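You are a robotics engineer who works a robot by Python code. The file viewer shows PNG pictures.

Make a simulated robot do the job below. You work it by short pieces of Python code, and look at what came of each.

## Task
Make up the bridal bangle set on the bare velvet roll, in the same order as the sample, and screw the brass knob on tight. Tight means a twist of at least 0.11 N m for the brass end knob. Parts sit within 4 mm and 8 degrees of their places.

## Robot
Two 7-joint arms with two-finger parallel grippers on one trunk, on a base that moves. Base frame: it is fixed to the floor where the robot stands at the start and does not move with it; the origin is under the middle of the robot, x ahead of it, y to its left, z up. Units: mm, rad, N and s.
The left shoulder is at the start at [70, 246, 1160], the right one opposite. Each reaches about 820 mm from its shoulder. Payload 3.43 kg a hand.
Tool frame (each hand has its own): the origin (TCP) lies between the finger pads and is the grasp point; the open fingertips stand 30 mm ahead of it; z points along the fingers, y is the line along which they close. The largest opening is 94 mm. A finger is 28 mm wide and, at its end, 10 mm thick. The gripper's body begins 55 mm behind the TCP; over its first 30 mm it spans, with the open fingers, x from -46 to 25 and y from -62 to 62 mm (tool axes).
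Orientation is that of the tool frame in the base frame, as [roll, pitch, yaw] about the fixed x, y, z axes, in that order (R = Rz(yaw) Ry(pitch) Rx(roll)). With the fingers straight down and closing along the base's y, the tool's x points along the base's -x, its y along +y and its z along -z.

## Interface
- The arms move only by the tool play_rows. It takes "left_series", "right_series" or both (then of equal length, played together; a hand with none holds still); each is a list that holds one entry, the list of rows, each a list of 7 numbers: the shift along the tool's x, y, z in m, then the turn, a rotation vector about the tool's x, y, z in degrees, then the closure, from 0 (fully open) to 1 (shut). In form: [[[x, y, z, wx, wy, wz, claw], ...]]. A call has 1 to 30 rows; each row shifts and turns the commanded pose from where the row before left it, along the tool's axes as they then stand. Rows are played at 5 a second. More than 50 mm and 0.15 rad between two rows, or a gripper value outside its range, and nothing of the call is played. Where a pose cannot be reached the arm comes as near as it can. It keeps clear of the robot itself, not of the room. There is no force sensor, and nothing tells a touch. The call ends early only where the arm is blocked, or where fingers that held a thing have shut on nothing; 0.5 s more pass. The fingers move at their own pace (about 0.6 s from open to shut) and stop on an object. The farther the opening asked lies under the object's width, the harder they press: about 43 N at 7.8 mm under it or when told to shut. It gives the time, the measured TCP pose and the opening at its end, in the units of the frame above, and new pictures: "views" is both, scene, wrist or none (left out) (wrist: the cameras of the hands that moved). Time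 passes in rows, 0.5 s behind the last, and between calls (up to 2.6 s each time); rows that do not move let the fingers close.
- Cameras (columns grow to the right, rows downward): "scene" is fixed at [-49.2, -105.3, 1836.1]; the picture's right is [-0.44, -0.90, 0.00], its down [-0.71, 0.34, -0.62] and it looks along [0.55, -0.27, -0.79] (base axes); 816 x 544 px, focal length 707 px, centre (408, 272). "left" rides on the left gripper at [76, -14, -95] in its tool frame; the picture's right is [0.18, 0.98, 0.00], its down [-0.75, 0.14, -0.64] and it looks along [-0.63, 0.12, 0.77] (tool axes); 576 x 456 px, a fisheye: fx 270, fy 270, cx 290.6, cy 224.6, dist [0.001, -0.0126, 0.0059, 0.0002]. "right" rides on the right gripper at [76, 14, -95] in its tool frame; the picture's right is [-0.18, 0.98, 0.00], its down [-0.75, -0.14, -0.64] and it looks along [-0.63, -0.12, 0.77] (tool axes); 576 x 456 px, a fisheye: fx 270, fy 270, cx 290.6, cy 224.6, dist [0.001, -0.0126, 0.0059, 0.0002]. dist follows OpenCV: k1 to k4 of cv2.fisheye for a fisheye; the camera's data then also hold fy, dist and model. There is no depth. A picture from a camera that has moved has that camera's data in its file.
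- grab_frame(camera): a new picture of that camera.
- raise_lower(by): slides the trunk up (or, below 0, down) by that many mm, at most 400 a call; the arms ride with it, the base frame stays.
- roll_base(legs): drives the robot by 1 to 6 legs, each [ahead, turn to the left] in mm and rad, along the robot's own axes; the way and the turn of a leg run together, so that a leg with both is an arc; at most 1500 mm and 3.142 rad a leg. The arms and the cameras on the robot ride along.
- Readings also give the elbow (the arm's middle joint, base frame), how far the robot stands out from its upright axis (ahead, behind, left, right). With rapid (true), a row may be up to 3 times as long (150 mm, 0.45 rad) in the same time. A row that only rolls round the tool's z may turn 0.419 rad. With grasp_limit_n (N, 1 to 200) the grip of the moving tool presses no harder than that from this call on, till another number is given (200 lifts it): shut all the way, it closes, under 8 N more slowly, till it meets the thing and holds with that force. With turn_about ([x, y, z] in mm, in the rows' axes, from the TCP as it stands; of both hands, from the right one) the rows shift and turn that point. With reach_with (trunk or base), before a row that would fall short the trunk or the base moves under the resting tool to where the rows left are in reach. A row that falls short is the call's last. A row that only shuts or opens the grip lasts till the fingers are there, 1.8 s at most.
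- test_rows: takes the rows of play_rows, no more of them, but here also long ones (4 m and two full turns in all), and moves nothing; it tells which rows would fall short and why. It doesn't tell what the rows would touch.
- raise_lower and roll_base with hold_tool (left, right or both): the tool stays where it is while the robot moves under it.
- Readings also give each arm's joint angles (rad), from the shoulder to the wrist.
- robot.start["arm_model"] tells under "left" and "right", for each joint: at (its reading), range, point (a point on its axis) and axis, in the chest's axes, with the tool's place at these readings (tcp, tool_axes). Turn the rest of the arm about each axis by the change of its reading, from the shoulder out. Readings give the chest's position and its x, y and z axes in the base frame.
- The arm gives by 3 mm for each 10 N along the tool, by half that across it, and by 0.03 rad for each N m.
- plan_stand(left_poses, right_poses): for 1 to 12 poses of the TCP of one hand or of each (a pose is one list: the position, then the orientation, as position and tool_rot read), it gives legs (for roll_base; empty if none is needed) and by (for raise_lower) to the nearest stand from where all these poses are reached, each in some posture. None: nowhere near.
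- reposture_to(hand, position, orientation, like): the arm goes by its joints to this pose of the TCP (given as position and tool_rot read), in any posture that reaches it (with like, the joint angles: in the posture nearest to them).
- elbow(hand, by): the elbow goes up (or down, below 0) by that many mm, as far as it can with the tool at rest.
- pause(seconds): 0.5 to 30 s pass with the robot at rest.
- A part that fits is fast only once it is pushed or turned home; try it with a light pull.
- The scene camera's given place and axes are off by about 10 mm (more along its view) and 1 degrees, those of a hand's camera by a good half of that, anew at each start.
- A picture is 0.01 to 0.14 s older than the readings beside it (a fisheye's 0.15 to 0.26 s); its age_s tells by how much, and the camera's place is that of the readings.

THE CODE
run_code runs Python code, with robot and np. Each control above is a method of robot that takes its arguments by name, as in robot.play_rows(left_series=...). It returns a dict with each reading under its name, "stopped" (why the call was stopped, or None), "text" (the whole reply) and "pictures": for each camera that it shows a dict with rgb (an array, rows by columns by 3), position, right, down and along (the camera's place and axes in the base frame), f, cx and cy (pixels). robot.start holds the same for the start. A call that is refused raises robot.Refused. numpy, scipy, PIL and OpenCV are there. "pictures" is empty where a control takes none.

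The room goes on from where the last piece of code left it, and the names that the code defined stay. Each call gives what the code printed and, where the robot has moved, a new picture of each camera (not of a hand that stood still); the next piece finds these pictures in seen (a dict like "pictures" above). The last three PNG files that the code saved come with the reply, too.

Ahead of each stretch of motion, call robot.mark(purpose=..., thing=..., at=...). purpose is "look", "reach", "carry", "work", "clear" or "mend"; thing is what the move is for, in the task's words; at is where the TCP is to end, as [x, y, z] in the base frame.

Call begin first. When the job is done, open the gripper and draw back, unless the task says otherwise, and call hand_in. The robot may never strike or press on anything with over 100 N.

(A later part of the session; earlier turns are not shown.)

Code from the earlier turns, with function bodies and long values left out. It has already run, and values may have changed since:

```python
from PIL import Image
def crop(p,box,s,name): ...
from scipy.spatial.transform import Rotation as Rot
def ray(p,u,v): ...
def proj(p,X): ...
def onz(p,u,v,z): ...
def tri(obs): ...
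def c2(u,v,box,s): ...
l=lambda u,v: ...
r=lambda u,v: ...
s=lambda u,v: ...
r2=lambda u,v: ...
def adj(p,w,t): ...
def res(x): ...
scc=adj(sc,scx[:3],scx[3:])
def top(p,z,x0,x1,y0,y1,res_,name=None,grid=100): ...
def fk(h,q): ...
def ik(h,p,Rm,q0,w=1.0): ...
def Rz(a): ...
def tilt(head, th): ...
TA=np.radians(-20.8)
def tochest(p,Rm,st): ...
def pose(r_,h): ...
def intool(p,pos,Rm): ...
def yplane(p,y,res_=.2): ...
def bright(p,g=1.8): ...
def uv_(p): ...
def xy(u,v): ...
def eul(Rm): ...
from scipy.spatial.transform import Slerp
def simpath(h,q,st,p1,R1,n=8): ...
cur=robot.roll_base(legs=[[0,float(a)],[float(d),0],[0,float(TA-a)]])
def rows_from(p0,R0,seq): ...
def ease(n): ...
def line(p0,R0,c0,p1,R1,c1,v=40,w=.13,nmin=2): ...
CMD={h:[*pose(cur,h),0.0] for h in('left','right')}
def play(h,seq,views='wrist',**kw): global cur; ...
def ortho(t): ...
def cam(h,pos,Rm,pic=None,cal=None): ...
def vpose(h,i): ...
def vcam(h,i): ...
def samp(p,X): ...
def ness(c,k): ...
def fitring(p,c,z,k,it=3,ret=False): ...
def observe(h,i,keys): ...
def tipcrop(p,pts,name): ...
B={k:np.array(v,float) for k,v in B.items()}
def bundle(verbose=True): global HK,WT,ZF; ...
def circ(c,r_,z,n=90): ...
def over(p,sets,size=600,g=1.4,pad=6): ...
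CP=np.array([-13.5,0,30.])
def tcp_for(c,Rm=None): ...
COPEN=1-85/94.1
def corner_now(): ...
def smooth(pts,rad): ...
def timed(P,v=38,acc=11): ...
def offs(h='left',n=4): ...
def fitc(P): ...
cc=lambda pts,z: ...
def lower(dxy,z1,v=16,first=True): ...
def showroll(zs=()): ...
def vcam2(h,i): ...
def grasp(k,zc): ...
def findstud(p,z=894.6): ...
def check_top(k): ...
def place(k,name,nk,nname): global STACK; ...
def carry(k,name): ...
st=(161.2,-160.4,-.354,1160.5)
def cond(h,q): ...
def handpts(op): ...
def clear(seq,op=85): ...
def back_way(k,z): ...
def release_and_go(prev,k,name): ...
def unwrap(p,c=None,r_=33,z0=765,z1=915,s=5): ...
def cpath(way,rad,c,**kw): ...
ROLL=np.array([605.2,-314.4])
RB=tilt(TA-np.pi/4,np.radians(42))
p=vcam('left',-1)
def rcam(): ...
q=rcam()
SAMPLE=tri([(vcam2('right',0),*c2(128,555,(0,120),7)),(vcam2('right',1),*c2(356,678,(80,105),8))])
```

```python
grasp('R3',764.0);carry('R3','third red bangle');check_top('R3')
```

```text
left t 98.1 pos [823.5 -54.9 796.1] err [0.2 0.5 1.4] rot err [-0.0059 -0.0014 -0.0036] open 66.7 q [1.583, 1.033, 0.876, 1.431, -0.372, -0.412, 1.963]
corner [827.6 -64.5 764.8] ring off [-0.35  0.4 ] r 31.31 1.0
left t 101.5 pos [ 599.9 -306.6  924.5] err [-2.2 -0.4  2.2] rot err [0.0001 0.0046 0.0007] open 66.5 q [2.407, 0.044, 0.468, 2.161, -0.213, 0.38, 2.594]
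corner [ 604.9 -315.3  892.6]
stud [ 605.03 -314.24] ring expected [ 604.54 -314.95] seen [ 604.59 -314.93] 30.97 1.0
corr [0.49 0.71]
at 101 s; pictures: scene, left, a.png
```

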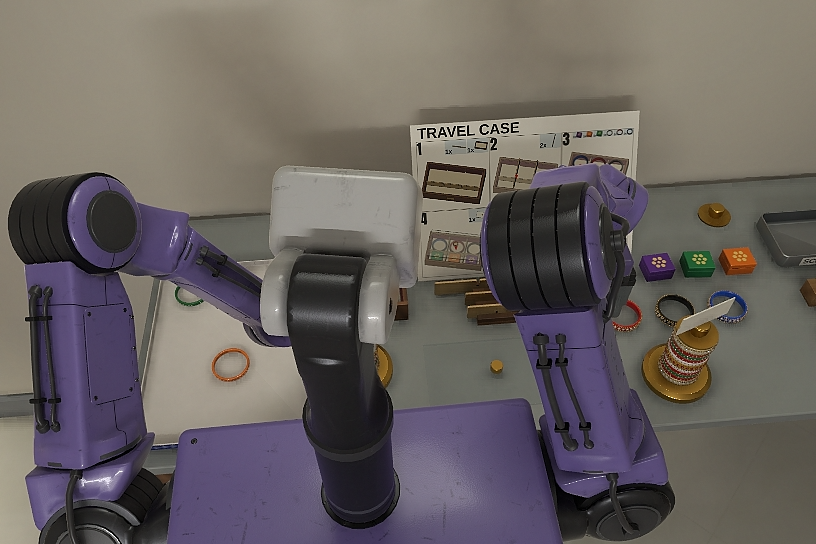

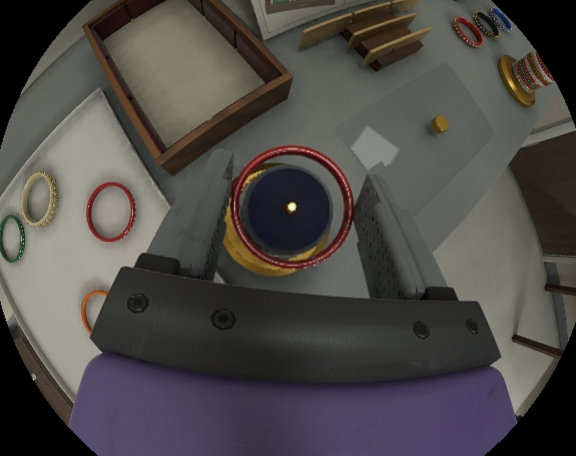

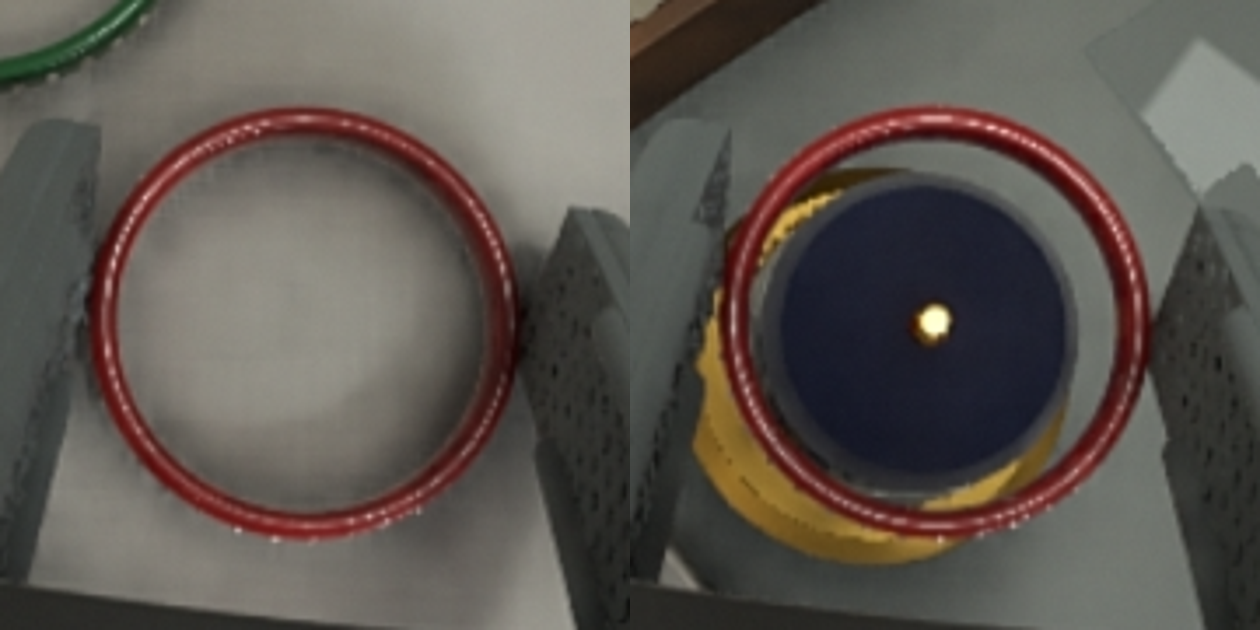

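```python
place('R3','third red bangle',None,None)
RB=tilt(TA-np.pi/4,np.radians(48))
release_and_go('third red bangle','G2','second green bangle')
```

```text
left t 103.3 pos [ 601.5 -305.5  876.2] err [-1.   0.   0.1] rot err [-0.0014  0.0031 -0.0026] open 66.5 q [2.248, 0.026, 0.442, 2.1, -0.267, 0.483, 2.531]
corner [ 606.5 -314.3  845.4]
left t 103.8 pos [ 601.7 -305.2  875.9] err [-0.8  0.3 -0.2] rot err [-0.0014  0.0031 -0.0026] open 84.5 q [2.246, 0.026, 0.442, 2.1, -0.267, 0.485, 2.529]
left t 107.5 pos [902.8 -82.4 812.1] err [-1.1 -0.5 -0.1] rot err [-0.0024  0.0023 -0.003 ] open 84.5 q [1.29, 0.852, 1.323, 0.993, -0.332, -0.681, 1.967]
corner [908.5 -94.3 782.5]
G2 known [908.4 -93.9] seen (array([908.01164133, -95.35461846]), np.float64(30.989241474559503), np.float64(1.0), np.float64(0.050399683012658514))
at 108 s; pictures: scene, left, a.png, b.png
```

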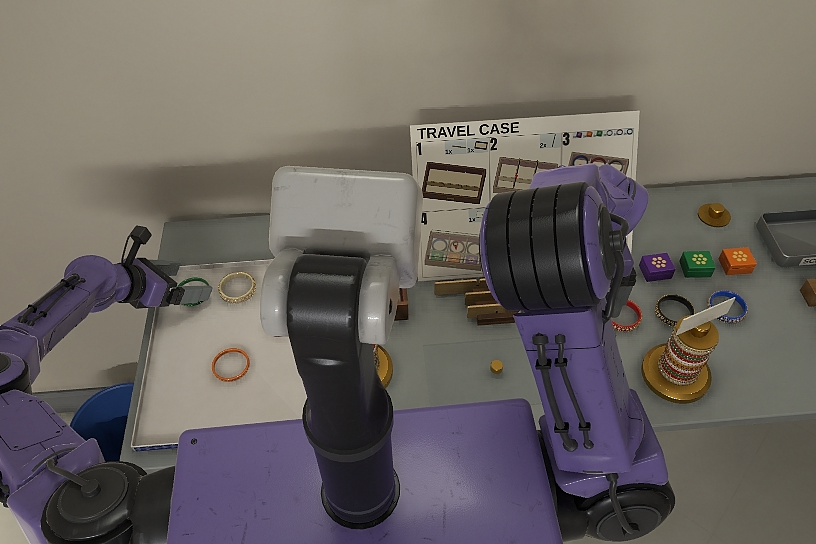

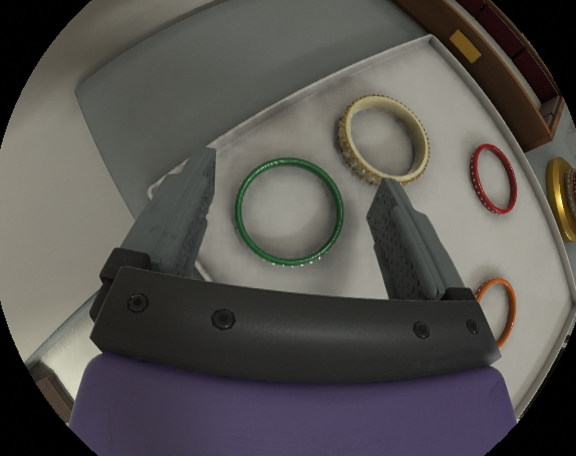

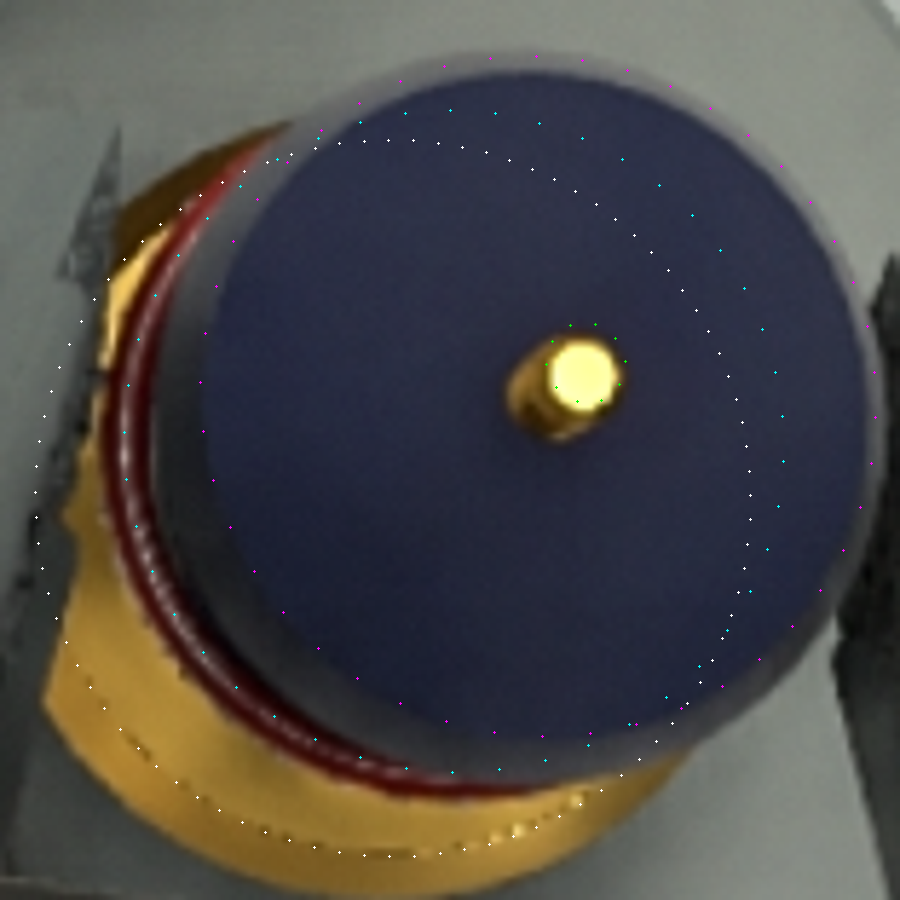

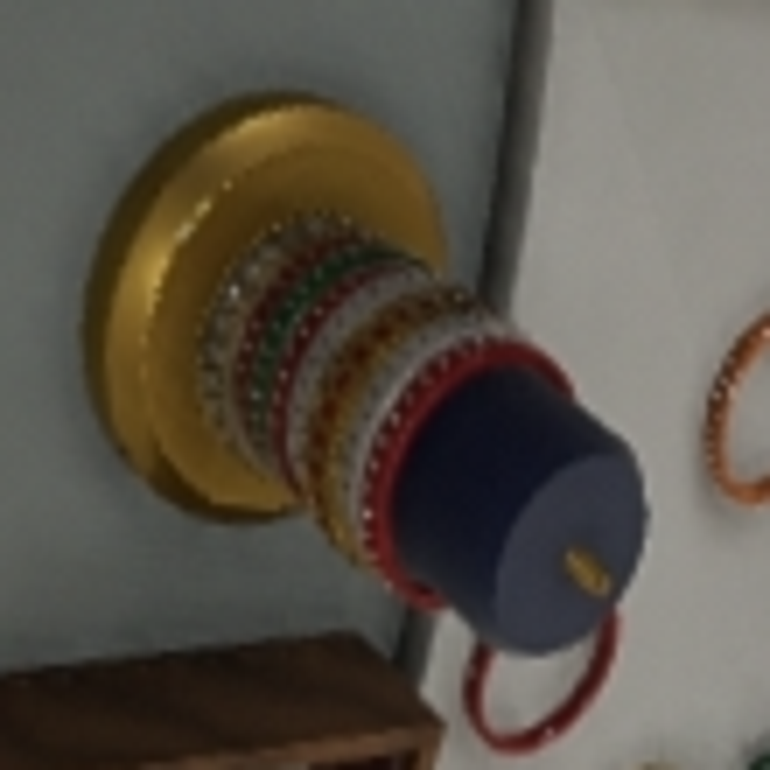

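```python
grasp('G2',764.0);carry('G2','second green bangle');check_top('G2')
```

```text
left t 110.4 pos [904.5 -82.5 793.7] err [ 1.   0.7 -0. ] rot err [-0.0059 -0.0022  0.003 ] open 65.4 q [1.237, 0.819, 1.346, 0.939, -0.293, -0.672, 1.904]
corner [910.1 -94.5 764.1] ring off [ 0.04 -0.64] r 31.29 1.0
left t 114.0 pos [ 599.6 -302.7  922.6] err [-0.1 -1.1  0.4] rot err [0.0005 0.0007 0.001 ] open 65.3 q [2.361, 0.094, 0.452, 2.21, -0.358, 0.564, 2.562]
corner [ 604.4 -314.4  892.5]
stud [ 604.97 -314.83] ring expected [ 604.46 -315.08] seen [ 604.49 -315.05] 30.9 1.0
corr [0.51 0.25]
at 114 s; pictures: scene, left, a.png
```

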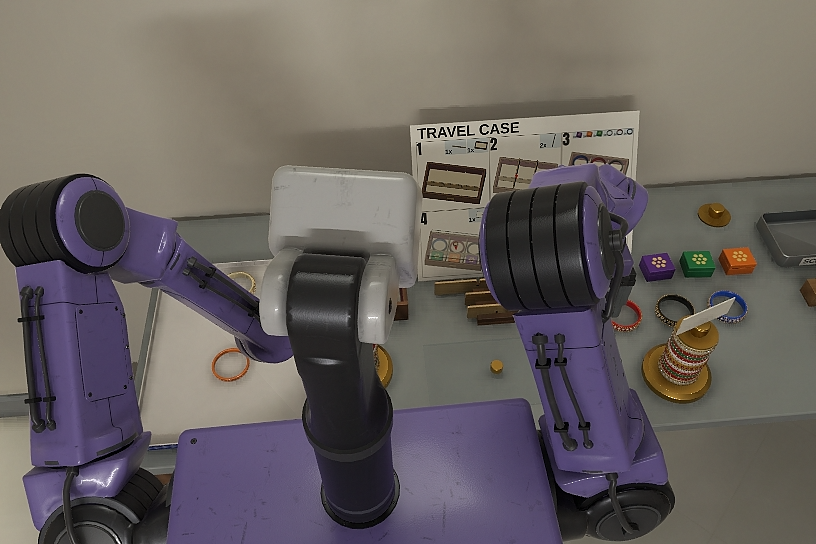

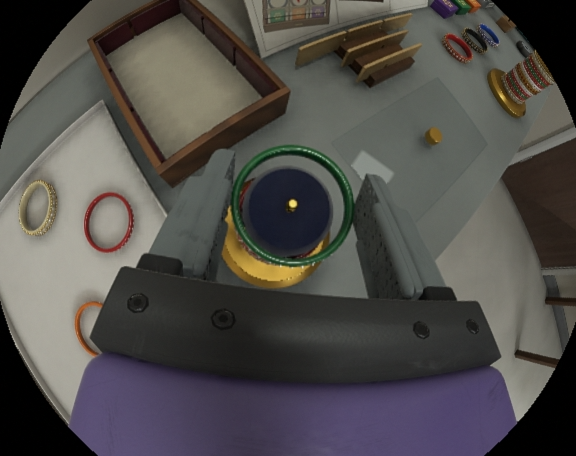

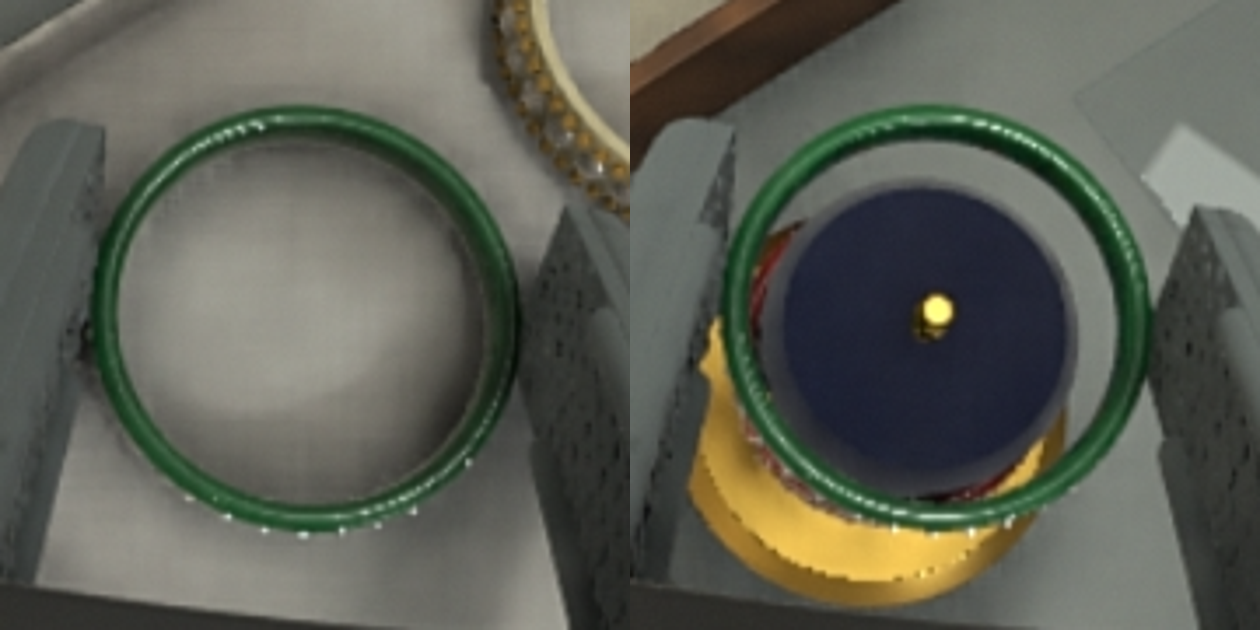

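```python
place('G2','second green bangle','R4','fourth red bangle')
Image.fromarray(np.hstack([unwrap(rcam()),unwrap(vcam('left',-1))])).save('a.png')
```

```text
left t 115.7 pos [ 600.  -301.5  884.5] err [-0.2 -0.1  1.1] rot err [-0.0039  0.0031 -0.0035] open 65.4 q [2.231, 0.07, 0.424, 2.149, -0.428, 0.646, 2.538]
corner [ 605.6 -313.6  855.2]
left t 116.2 pos [ 601.1 -299.4  884.2] err [0.9 2.  0.8] rot err [-0.0039  0.0031 -0.0035] open 85.4 q [2.229, 0.073, 0.422, 2.149, -0.431, 0.646, 2.536]
left t 119.2 pos [ 759.  -209.5  812.2] err [-0.7  1.9 -0.4] rot err [-0.0039  0.0031 -0.0035] open 85.4 q [1.749, 0.7, 0.656, 1.662, -0.984, 0.093, 2.653]
corner [ 764.5 -222.   782. ]
R4 known [ 765.5 -223.1] seen (array([ 764.80383755, -223.87697776]), np.float64(31.063090017343402), np.float64(1.0), np.float64(0.0677028446984611))
at 119 s; pictures: scene, left, b.png, a.png
```

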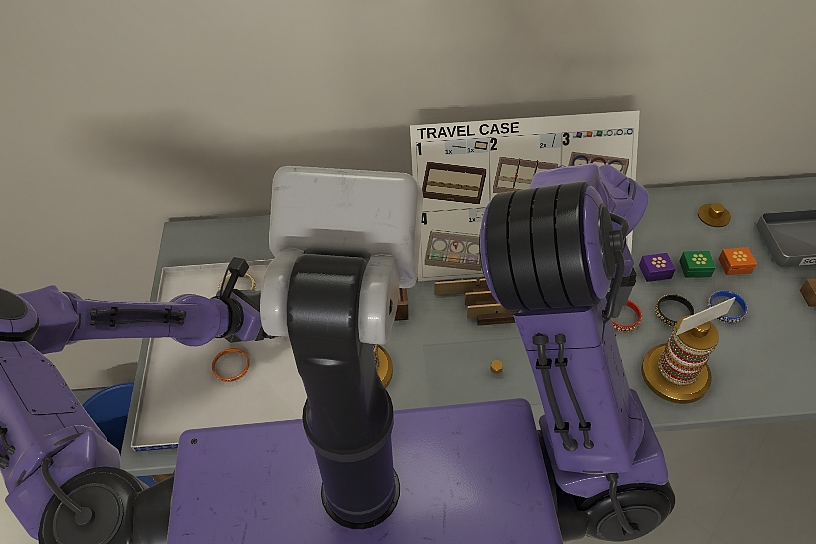

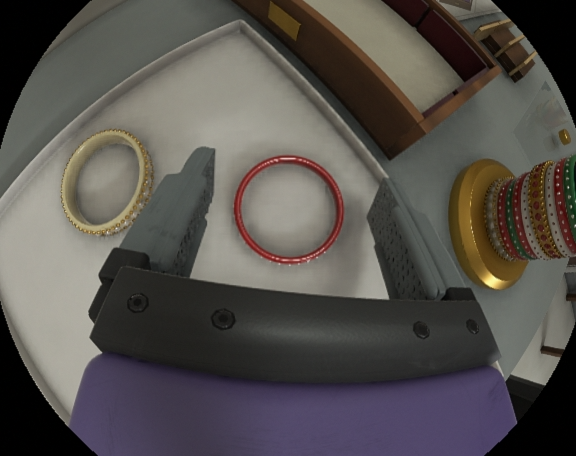

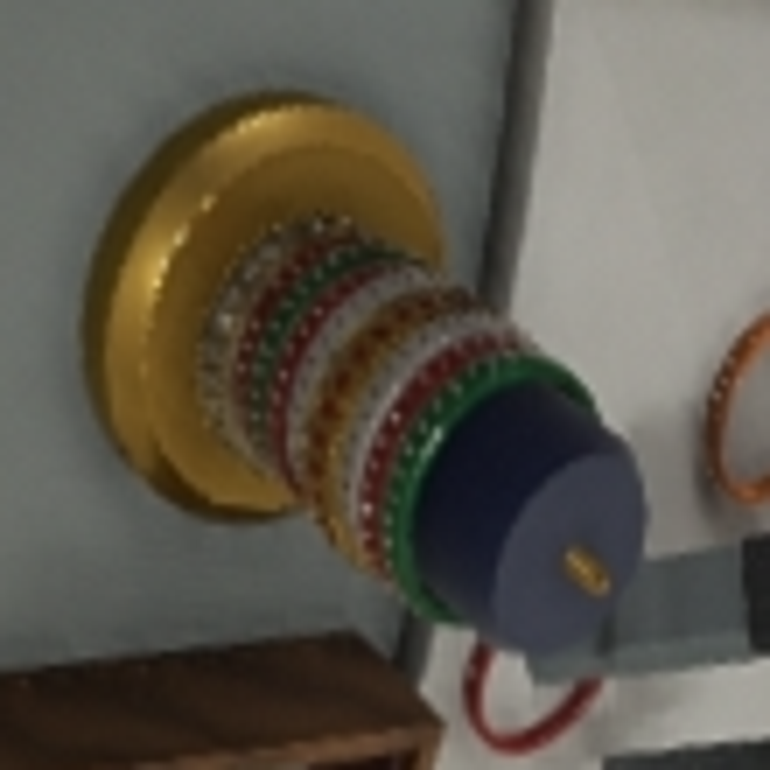

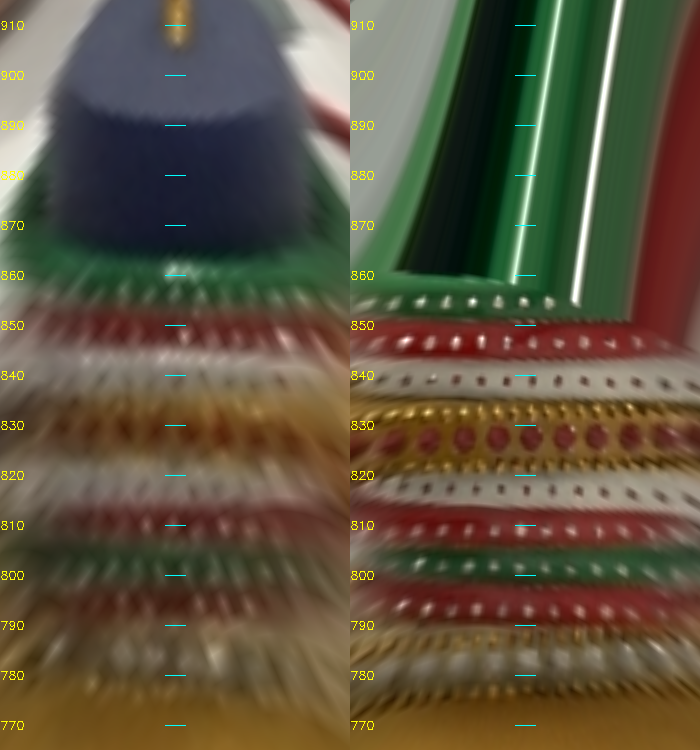

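```python
grasp('R4',764.0)
for hd in(-45,-55,-62):
    Rn=tilt(TA+np.radians(hd),np.radians(48));q=np.array(cur['left_joint angles']);print(hd)
    for nm,c,Rm in[('u',[*B['R4'],850],RB),('top',[*ROLL,916],Rn),('bot',[*ROLL,862],Rn),('K2',[*B['K2'],764],Rn),('top',[*ROLL,916],Rn)]:
        q,e,m=simpath('left',q,st,tcp_for(c,Rm),Rm);print('   ',nm,q.round(2),round(e,1),cond('left',q))
```

```text
left t 122.1 pos [ 759.4 -213.8  794.8] err [-0.8 -0.2  0.3] rot err [-0.004  -0.0014 -0.004 ] open 67.2 q [1.679, 0.684, 0.691, 1.614, -0.998, 0.108, 2.632]
corner [ 765.3 -225.6  764.9] ring off [-0.59  0.57] r 31.33 1.0
-45
    u [ 2.    0.7   0.54  1.79 -0.87  0.04  2.68] 0.0 0.178
    top [ 2.45  0.1   0.46  2.23 -0.35  0.51  2.62] 0.0 0.371
    bot [ 2.26  0.07  0.43  2.16 -0.4   0.64  2.54] 0.0 0.367
    K2 [ 1.27  0.76  1.31  1.11 -0.57 -0.47  2.13] 0.0 0.219
    top [ 2.4   0.18  0.49  2.23 -0.22  0.49  2.43] 0.0 0.366
-55
    u [ 2.    0.7   0.54  1.79 -0.87  0.04  2.68] 0.0 0.178
    top [ 2.32  0.35  0.52  2.18 -0.34  0.31  2.35] 0.0 0.372
    bot [ 2.14  0.33  0.52  2.12 -0.42  0.41  2.29] 0.0 0.351
    K2 [ 1.29  0.69  1.26  0.94 -0.26 -0.71  1.87] 0.0 0.227
    top [ 2.33  0.33  0.52  2.18 -0.37  0.31  2.39] 0.0 0.366
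-62
    u [ 2.    0.7   0.54  1.79 -0.87  0.04  2.68] 0.0 0.178
    top [ 2.29  0.41  0.53  2.14 -0.68  0.17  2.61] 0.0 0.275
    bot [ 2.13  0.37  0.52  2.07 -0.72  0.29  2.52] 0.0 0.266
    K2 [ 1.22  0.62  1.4   0.77 -0.27 -0.93  1.85] 0.0 0.187
    top [ 2.29  0.41  0.53  2.14 -0.67  0.17  2.6 ] 0.0 0.276
at 122 s; pictures: scene, left
```

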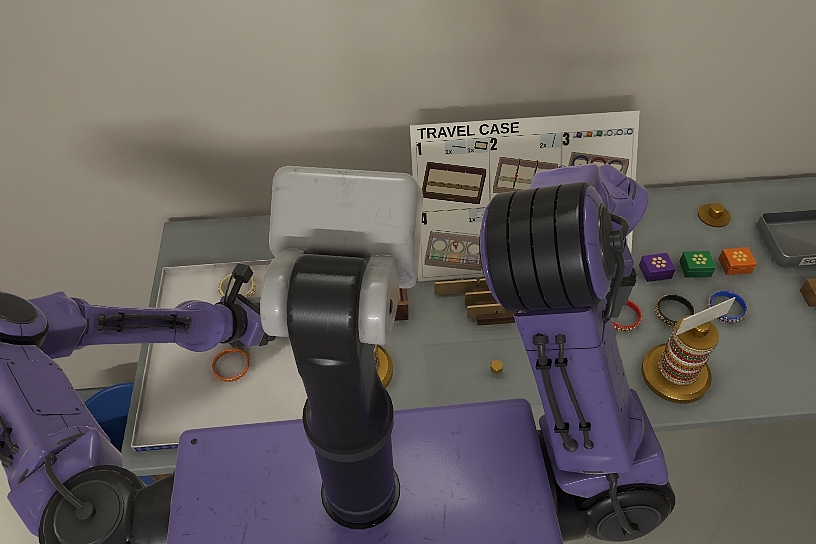

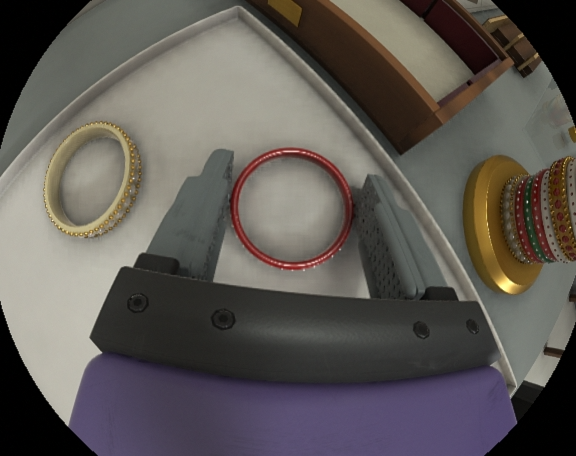

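```python
RB=tilt(TA+np.radians(-50),np.radians(48));HD=np.array([np.cos(TA-np.radians(50)),np.sin(TA-np.radians(50)),0]);LAT=np.cross([0,0,1],HD)
carry('R4','fourth red bangle');check_top('R4')
```

```text
left t 124.9 pos [ 600.7 -303.9  921.7] err [-0.4 -0.8  0. ] rot err [-0.0048 -0.0021  0.0011] open 67.2 q [2.314, 0.194, 0.469, 2.183, -0.419, 0.482, 2.499]
corner [ 605.5 -316.3  892.1]
stud [ 605.43 -314.71] ring expected [ 604.91 -315.72] seen [ 605.1  -315.51] 31.0 1.0
corr [0.52 1.  ]
at 125 s; pictures: scene, left, a.png
```

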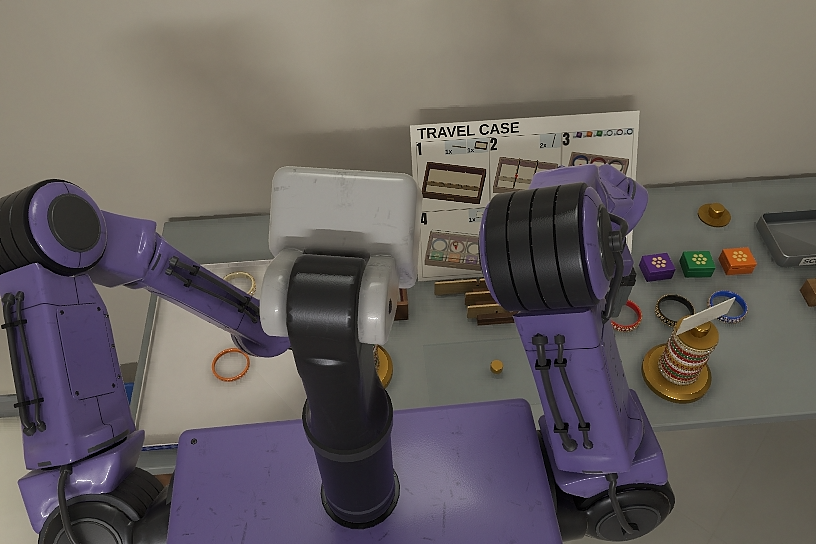

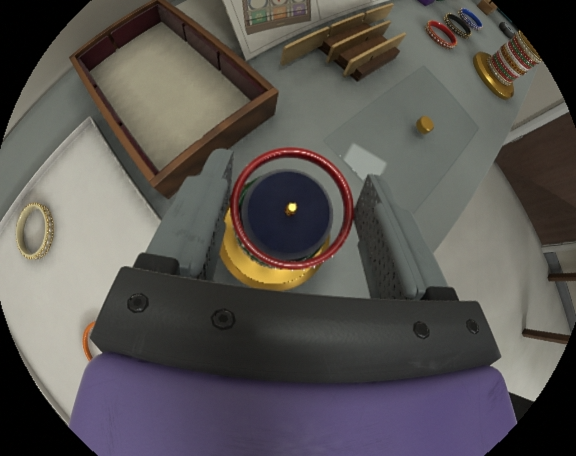

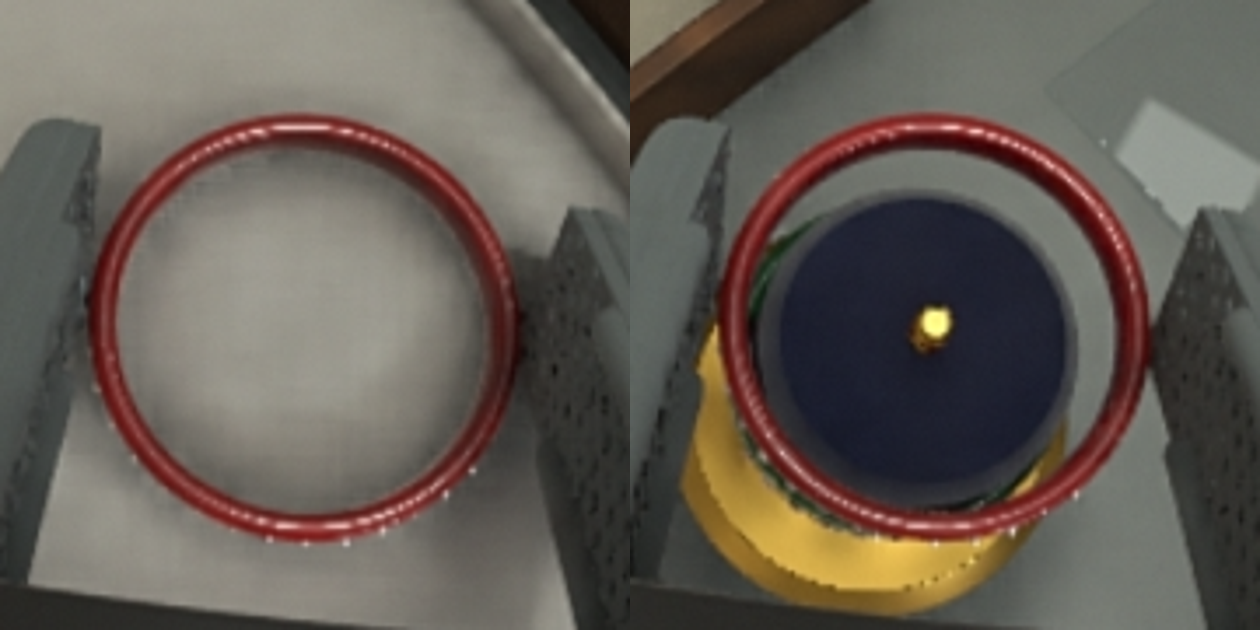

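```python
place('R4','fourth red bangle','K2','second pale gold bangle')
```

```text
left t 126.4 pos [ 600.5 -303.7  891.8] err [-1.2 -1.6 -0.3] rot err [-0.0048 -0.0021  0.0011] open 67.2 q [2.217, 0.173, 0.45, 2.14, -0.476, 0.546, 2.482]
corner [ 605.5 -315.4  861.8]
left t 126.9 pos [ 600.7 -303.7  891.7] err [-1.  -1.6 -0.4] rot err [-0.0029 -0.0014  0.0011] open 85.5 q [2.217, 0.171, 0.45, 2.14, -0.476, 0.546, 2.482]
left t 130.3 pos [ 874.7 -160.9  813.9] err [ 0.3 -0.1  0.7] rot err [-0.0029 -0.0014  0.0011] open 85.5 q [1.309, 0.764, 1.309, 1.084, -0.468, -0.588, 2.059]
corner [ 879.2 -173.5  783.3]
K2 known [ 877.9 -174.4] seen (array([ 878.11329758, -174.08838619]), np.float64(32.49887234986178), np.float64(0.9), np.float64(0.42069547616356573))
at 130 s; pictures: scene, left, a.png, b.png
```

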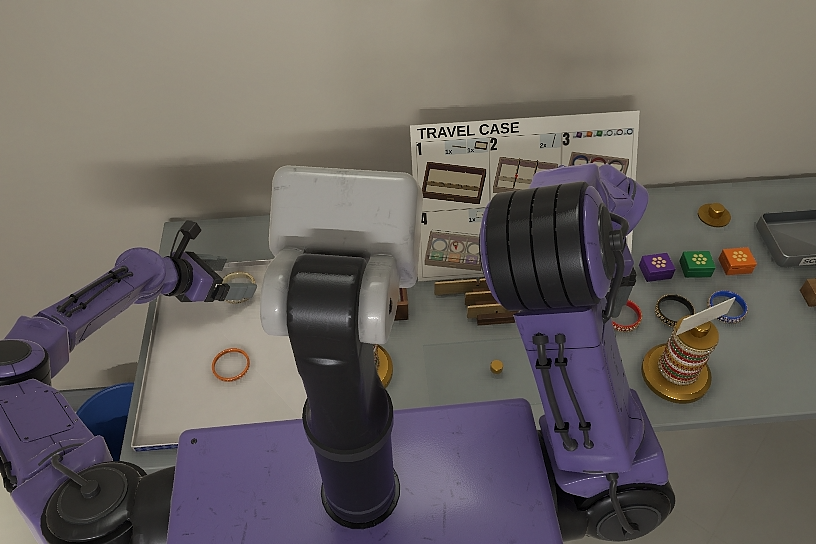

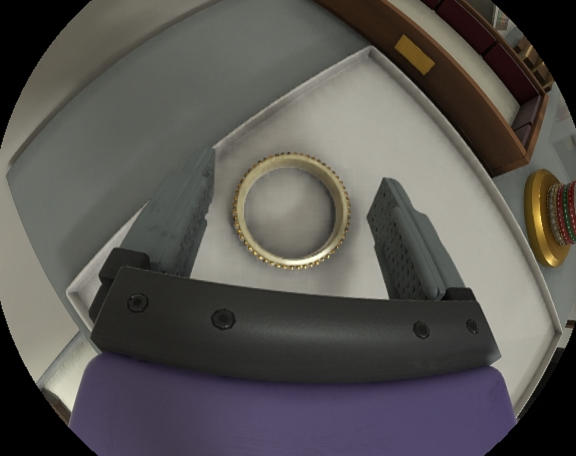

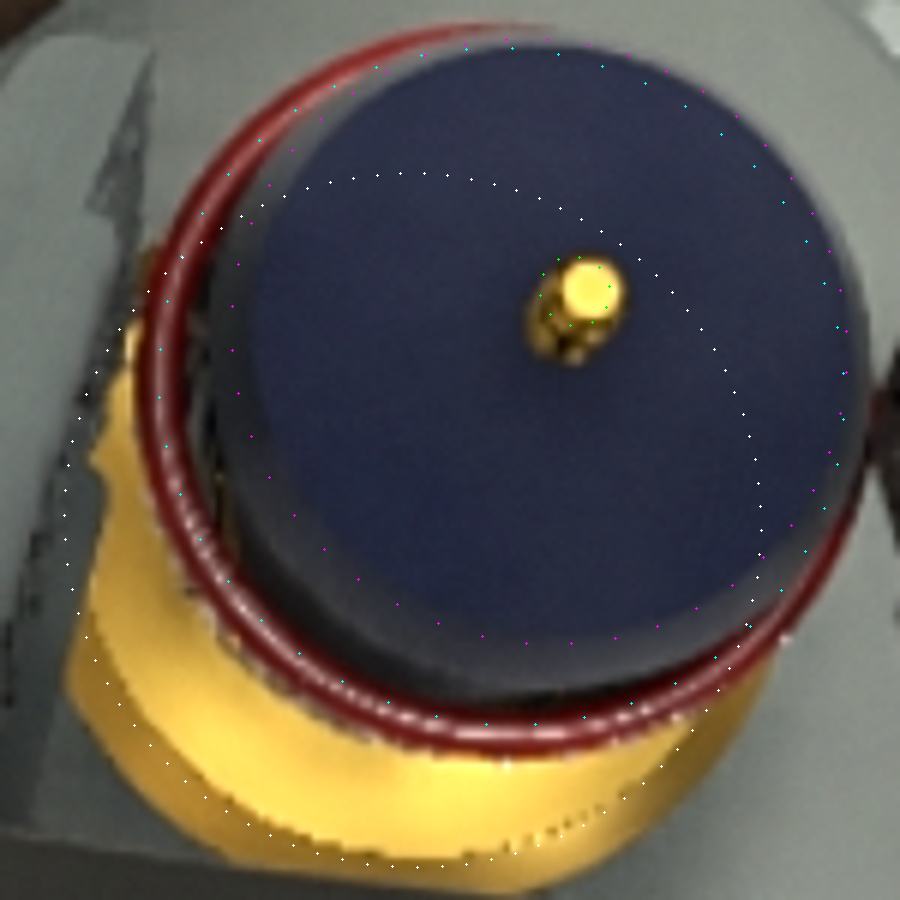

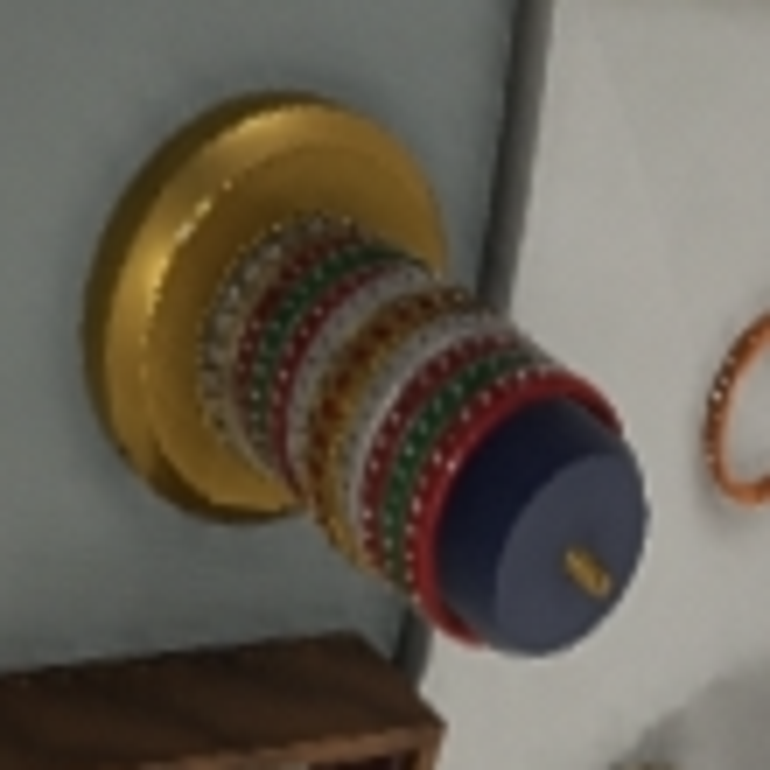

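```python
grasp('K2',764.8);carry('K2','second pale gold bangle');check_top('K2')
```

```text
left t 132.9 pos [ 872.8 -162.6  794.6] err [-0.6 -0.9 -0.1] rot err [-0.0048 -0.0021  0.0001] open 69.1 q [1.258, 0.737, 1.333, 1.035, -0.438, -0.586, 2.002]
corner [ 877.6 -175.2  764.5] ring off [ 0.03 -0.35] r 33.22 0.8333333333333334
left t 136.3 pos [ 600.4 -301.1  922.3] err [-0.5 -0.8  0.2] rot err [-0.0048 -0.0021  0.0001] open 69.1 q [2.325, 0.18, 0.454, 2.189, -0.463, 0.49, 2.545]
corner [ 605.5 -313.8  892.1]
stud [ 604.4  -314.59] ring expected [ 605.49 -314.18] seen [ 607.22 -311.03] 35.93 0.31
corr [-1.09 -0.41]
at 136 s; pictures: scene, left, a.png
```

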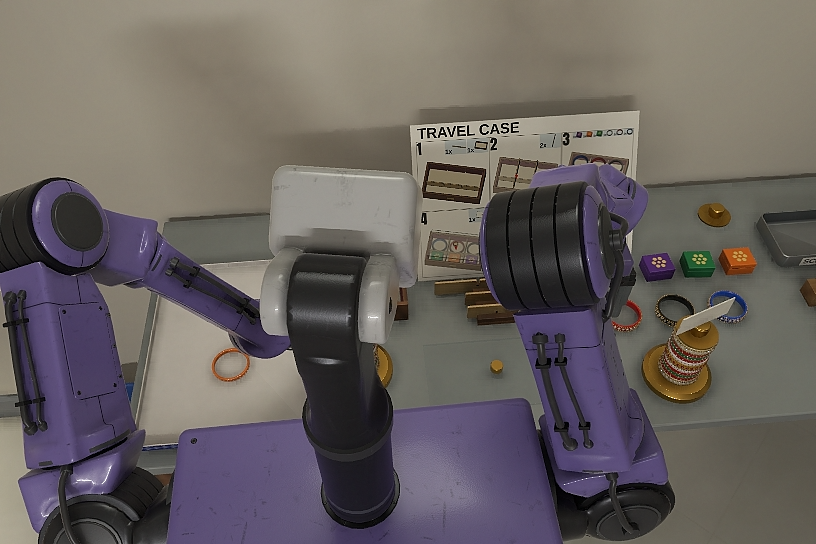

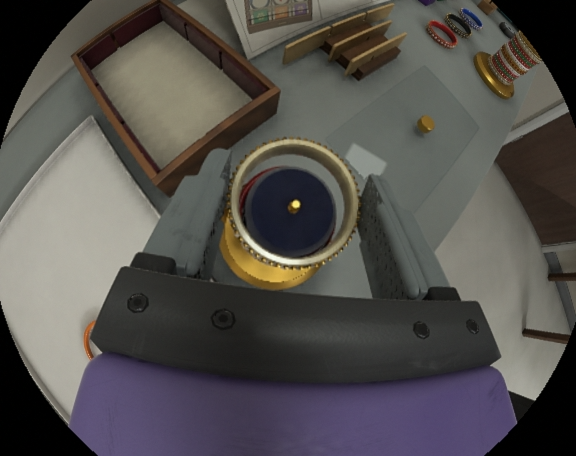

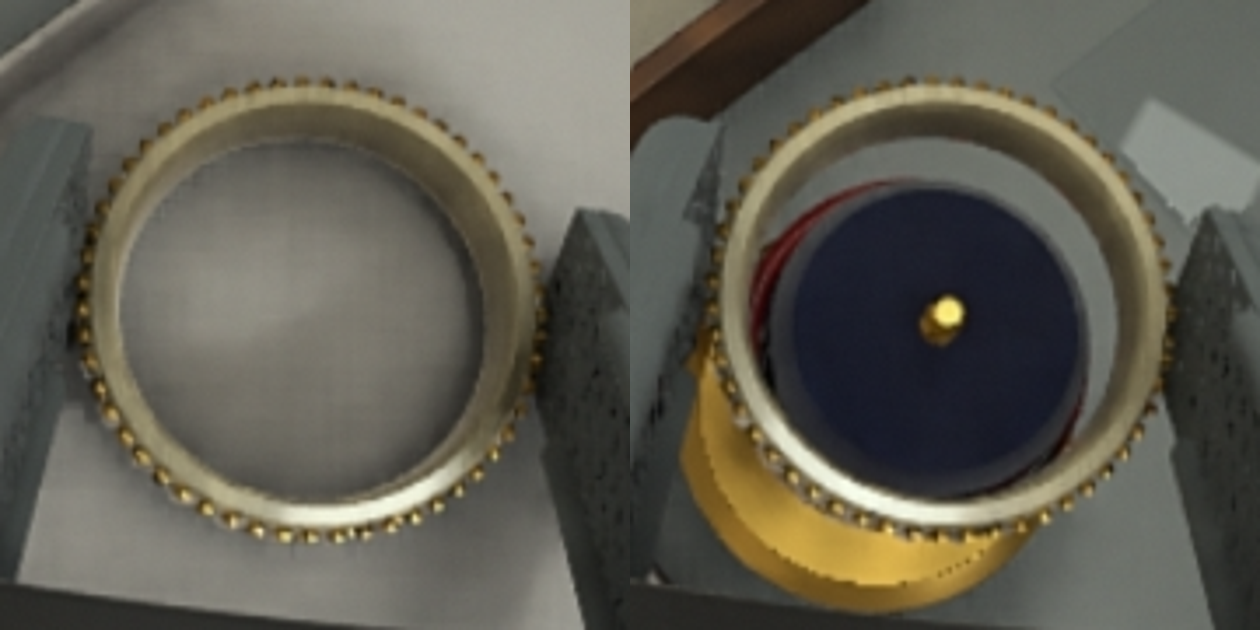

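```python
place('K2','second pale gold bangle',None,None)
r_=np.r_[ROLL,0];end=r_-70*HD+[0,0,995]
robot.mark(purpose='clear',thing='second pale gold bangle',at=tcp_for(end).round().tolist())
p0,R0,_=CMD['left']
sq=[(p0,R0,COPEN)]+cpath([r_-12*HD+[0,0,915],end],[25],COPEN)
t=robot.test_rows(left_series=[rows_from(p0,R0,sq)])['text'];print(t)
assert 'every row' in t
play('left',sq)
crop(rcam(),(446,90,556,200),7,'b.png')
Image.fromarray(np.hstack([unwrap(rcam()),unwrap(rcam(),SAMPLE[0][:2])])).save('a.png')
KN=tri([(vcam2('right',0),*c2(372,1012,(0,120),7)),(scc,*c2(326,268,(660,170),6))]);print(KN,uv_(KN[0]),uv_(onz(vcam2('right',0),*c2(372,1012,(0,120),7),763)))
for z in(1200,1230,1260): print(z,uv_(onz(scc,180,431,z))-[210,-96],uv_(onz(scc,528,399,z))-[210,-96])
```

```text
left t 137.6 pos [ 599.5 -302.2  901.9] err [-0.3 -1.5  1.7] rot err [-0.0048 -0.0021  0.0001] open 69.1 q [2.265, 0.148, 0.44, 2.161, -0.499, 0.543, 2.545]
corner [ 603.9 -314.9  871.4]
every row is in reach
left t 140.1 pos [ 577.7 -234.1 1026.5] err [-0.4  0.8  2. ] rot err [-0.0048 -0.0021  0.0001] open 85.1 q [2.782, 0.471, 0.367, 2.473, -0.302, 0.202, 2.508]
(array([  615.7, -1094.7,   774.5]), [np.float64(5.3), np.float64(5.3)]) [ 964. -805.] [ 975. -823.]
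1200 [135. 168.] [ 138. -167.]
1230 [118. 157.] [ 121. -161.]
1260 [101. 147.] [ 104. -155.]
at 140 s; pictures: scene, left, b.png, a.png
```

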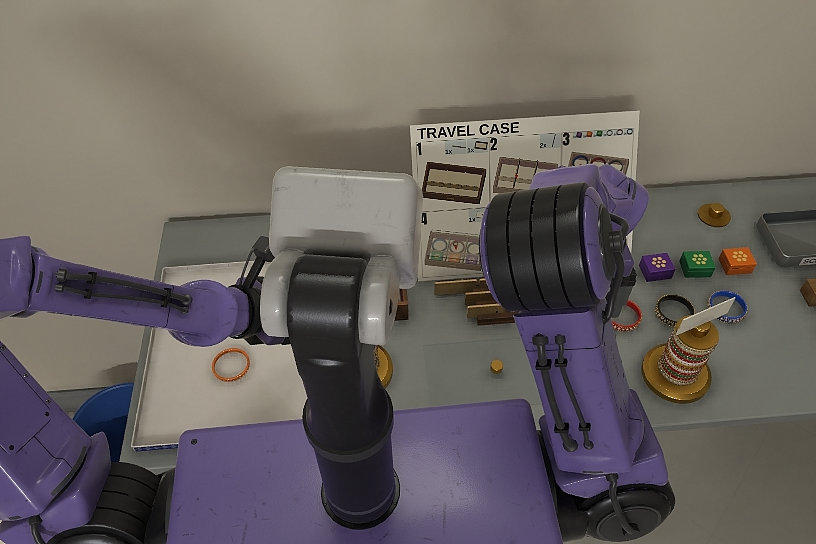

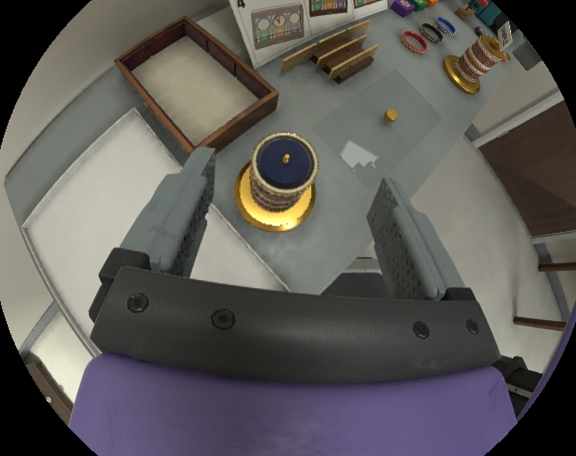

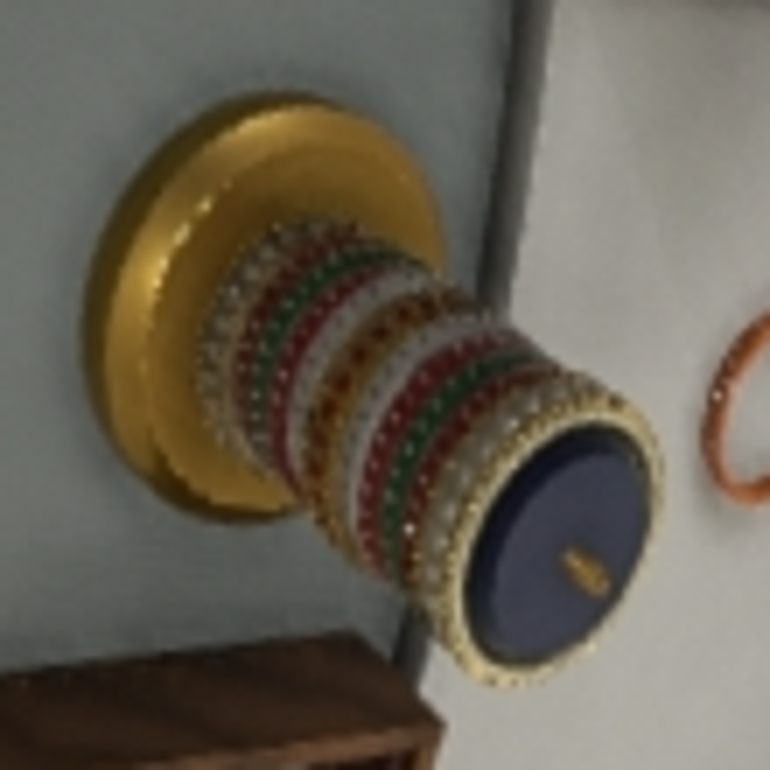

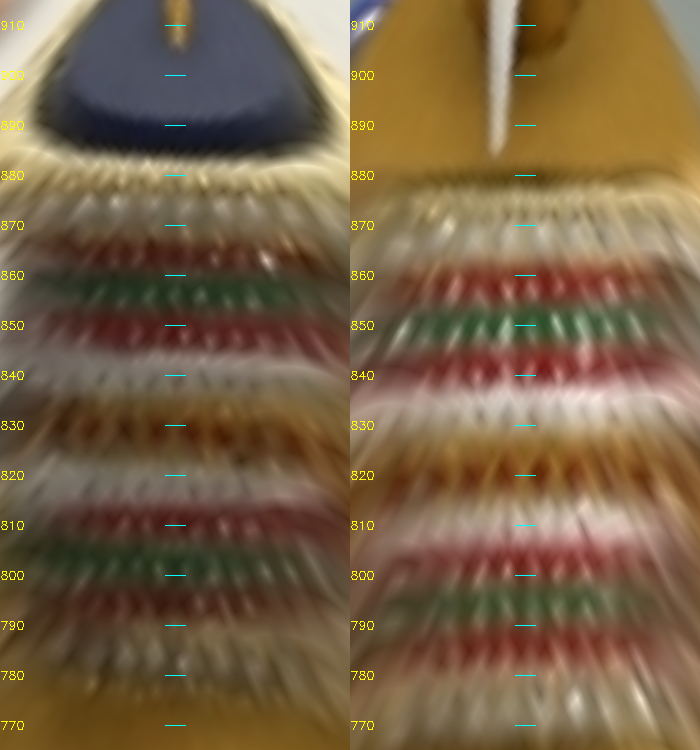

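```python
KNOB=xy(976,-820)
def down(yaw): return tilt(yaw,0.)   # yaw = direction of the camera side
for u0,v0,hd in[(285,-410,33),(295,-420,33),(295,-420,28)]:
    stA=(*xy(u0,v0),TA+np.radians(hd),1160.5);q=np.array(cur['right_joint angles']);print(u0,v0,hd)
    for nm,c,yw in[('via',[*xy(860,-730),1030],170),('above',[*KNOB,900],150),('knob',[*KNOB,798],150),('up',[*xy(900,-780),1040],180),('mid',[*xy(780,-480),1030],260),('roll',[*ROLL,990],340),('roll',[*ROLL,925],340)]:
        q,e,m=simpath('right',q,stA,np.array(c),down(TA+np.radians(yw)));el=fk('right',q)[2][3];el=Rz(stA[2])@el+[stA[0],stA[1],stA[3]]
        print('   ',nm,q.round(2),round(e,1),cond('right',q),uv_(el),el[2].round())
crop(seen['left'],(430,0,530,100),9,'a.png')
```

```text
285 -410 33
    via [ 2.68  0.17 -1.02  1.89  0.68 -1.06 -0.21] 0.0 0.394 [ 634. -565.] 1406.0
    above [ 2.14  0.69 -0.84  1.14  0.81 -1.14  0.14] 0.0 0.258 [ 744. -644.] 1258.0
    knob [ 1.83  0.81 -0.59  0.97  0.79 -1.01  0.11] 0.0 0.213 [ 756. -661.] 1185.0
    up [ 2.52  0.28 -1.12  1.63  0.86 -1.24 -0.45] 0.0 0.358 [ 676. -575.] 1374.0
    mid [ 2.94 -0.21 -0.35  2.26  0.62 -0.93 -1.15] 0.0 0.427 [ 522. -490.] 1434.0
    roll [ 2.35 -0.37  0.53  1.27  0.16 -1.21 -1.18] 0.0 0.296 [ 587. -367.] 1328.0
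    roll [ 2.19 -0.37  0.52  1.26  0.01 -1.08 -1.16] 0.0 0.298 [ 605. -354.] 1294.0
295 -420 33
    via [ 2.69  0.13 -1.02  1.94  0.69 -1.04 -0.23] 0.0 0.4 [ 637. -564.] 1409.0
    above [ 2.17  0.64 -0.86  1.23  0.83 -1.1   0.1 ] 0.0 0.278 [ 753. -643.] 1268.0
    knob [ 1.9   0.78 -0.61  1.07  0.76 -0.95  0.09] 0.0 0.237 [ 766. -665.] 1199.0
    up [ 2.56  0.25 -1.11  1.69  0.82 -1.2  -0.44] 0.0 0.368 [ 676. -581.] 1382.0
    mid [ 2.94 -0.3  -0.34  2.28  0.74 -0.96 -1.2 ] 0.0 0.422 [ 517. -479.] 1429.0
    roll [ 2.32 -0.37  0.57  1.23  0.12 -1.23 -1.12] 0.0 0.289 [ 599. -373.] 1322.0
    roll [ 2.16 -0.37  0.57  1.22 -0.04 -1.11 -1.09] 0.0 0.291 [ 618. -361.] 1287.0
295 -420 28
    via [ 2.66  0.08 -0.89  1.9   0.7  -1.06 -0.17] 0.0 0.396 [ 627. -575.] 1406.0
    above [ 2.1   0.55 -0.77  1.18  0.84 -1.12  0.16] 0.0 0.27 [ 741. -652.] 1261.0
    knob [ 1.84  0.68 -0.53  1.02  0.74 -0.98  0.16] 0.0 0.23 [ 753. -675.] 1193.0
    up [ 2.53  0.2  -0.98  1.65  0.8  -1.21 -0.38] 0.0 0.362 [ 663. -595.] 1380.0
    mid [ 2.94 -0.2  -0.19  2.2   0.58 -0.93 -1.04] 0.0 0.426 [ 523. -517.] 1433.0
    roll [ 2.18 -0.37  0.74  1.09 -0.07 -1.35 -1.  ] 0.0 0.262 [ 615. -389.] 1294.0
    roll [ 2.03 -0.37  0.74  1.08 -0.25 -1.25 -0.97] 0.0 0.263 [ 631. -380.] 1256.0
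at 140 s; pictures: a.png
```

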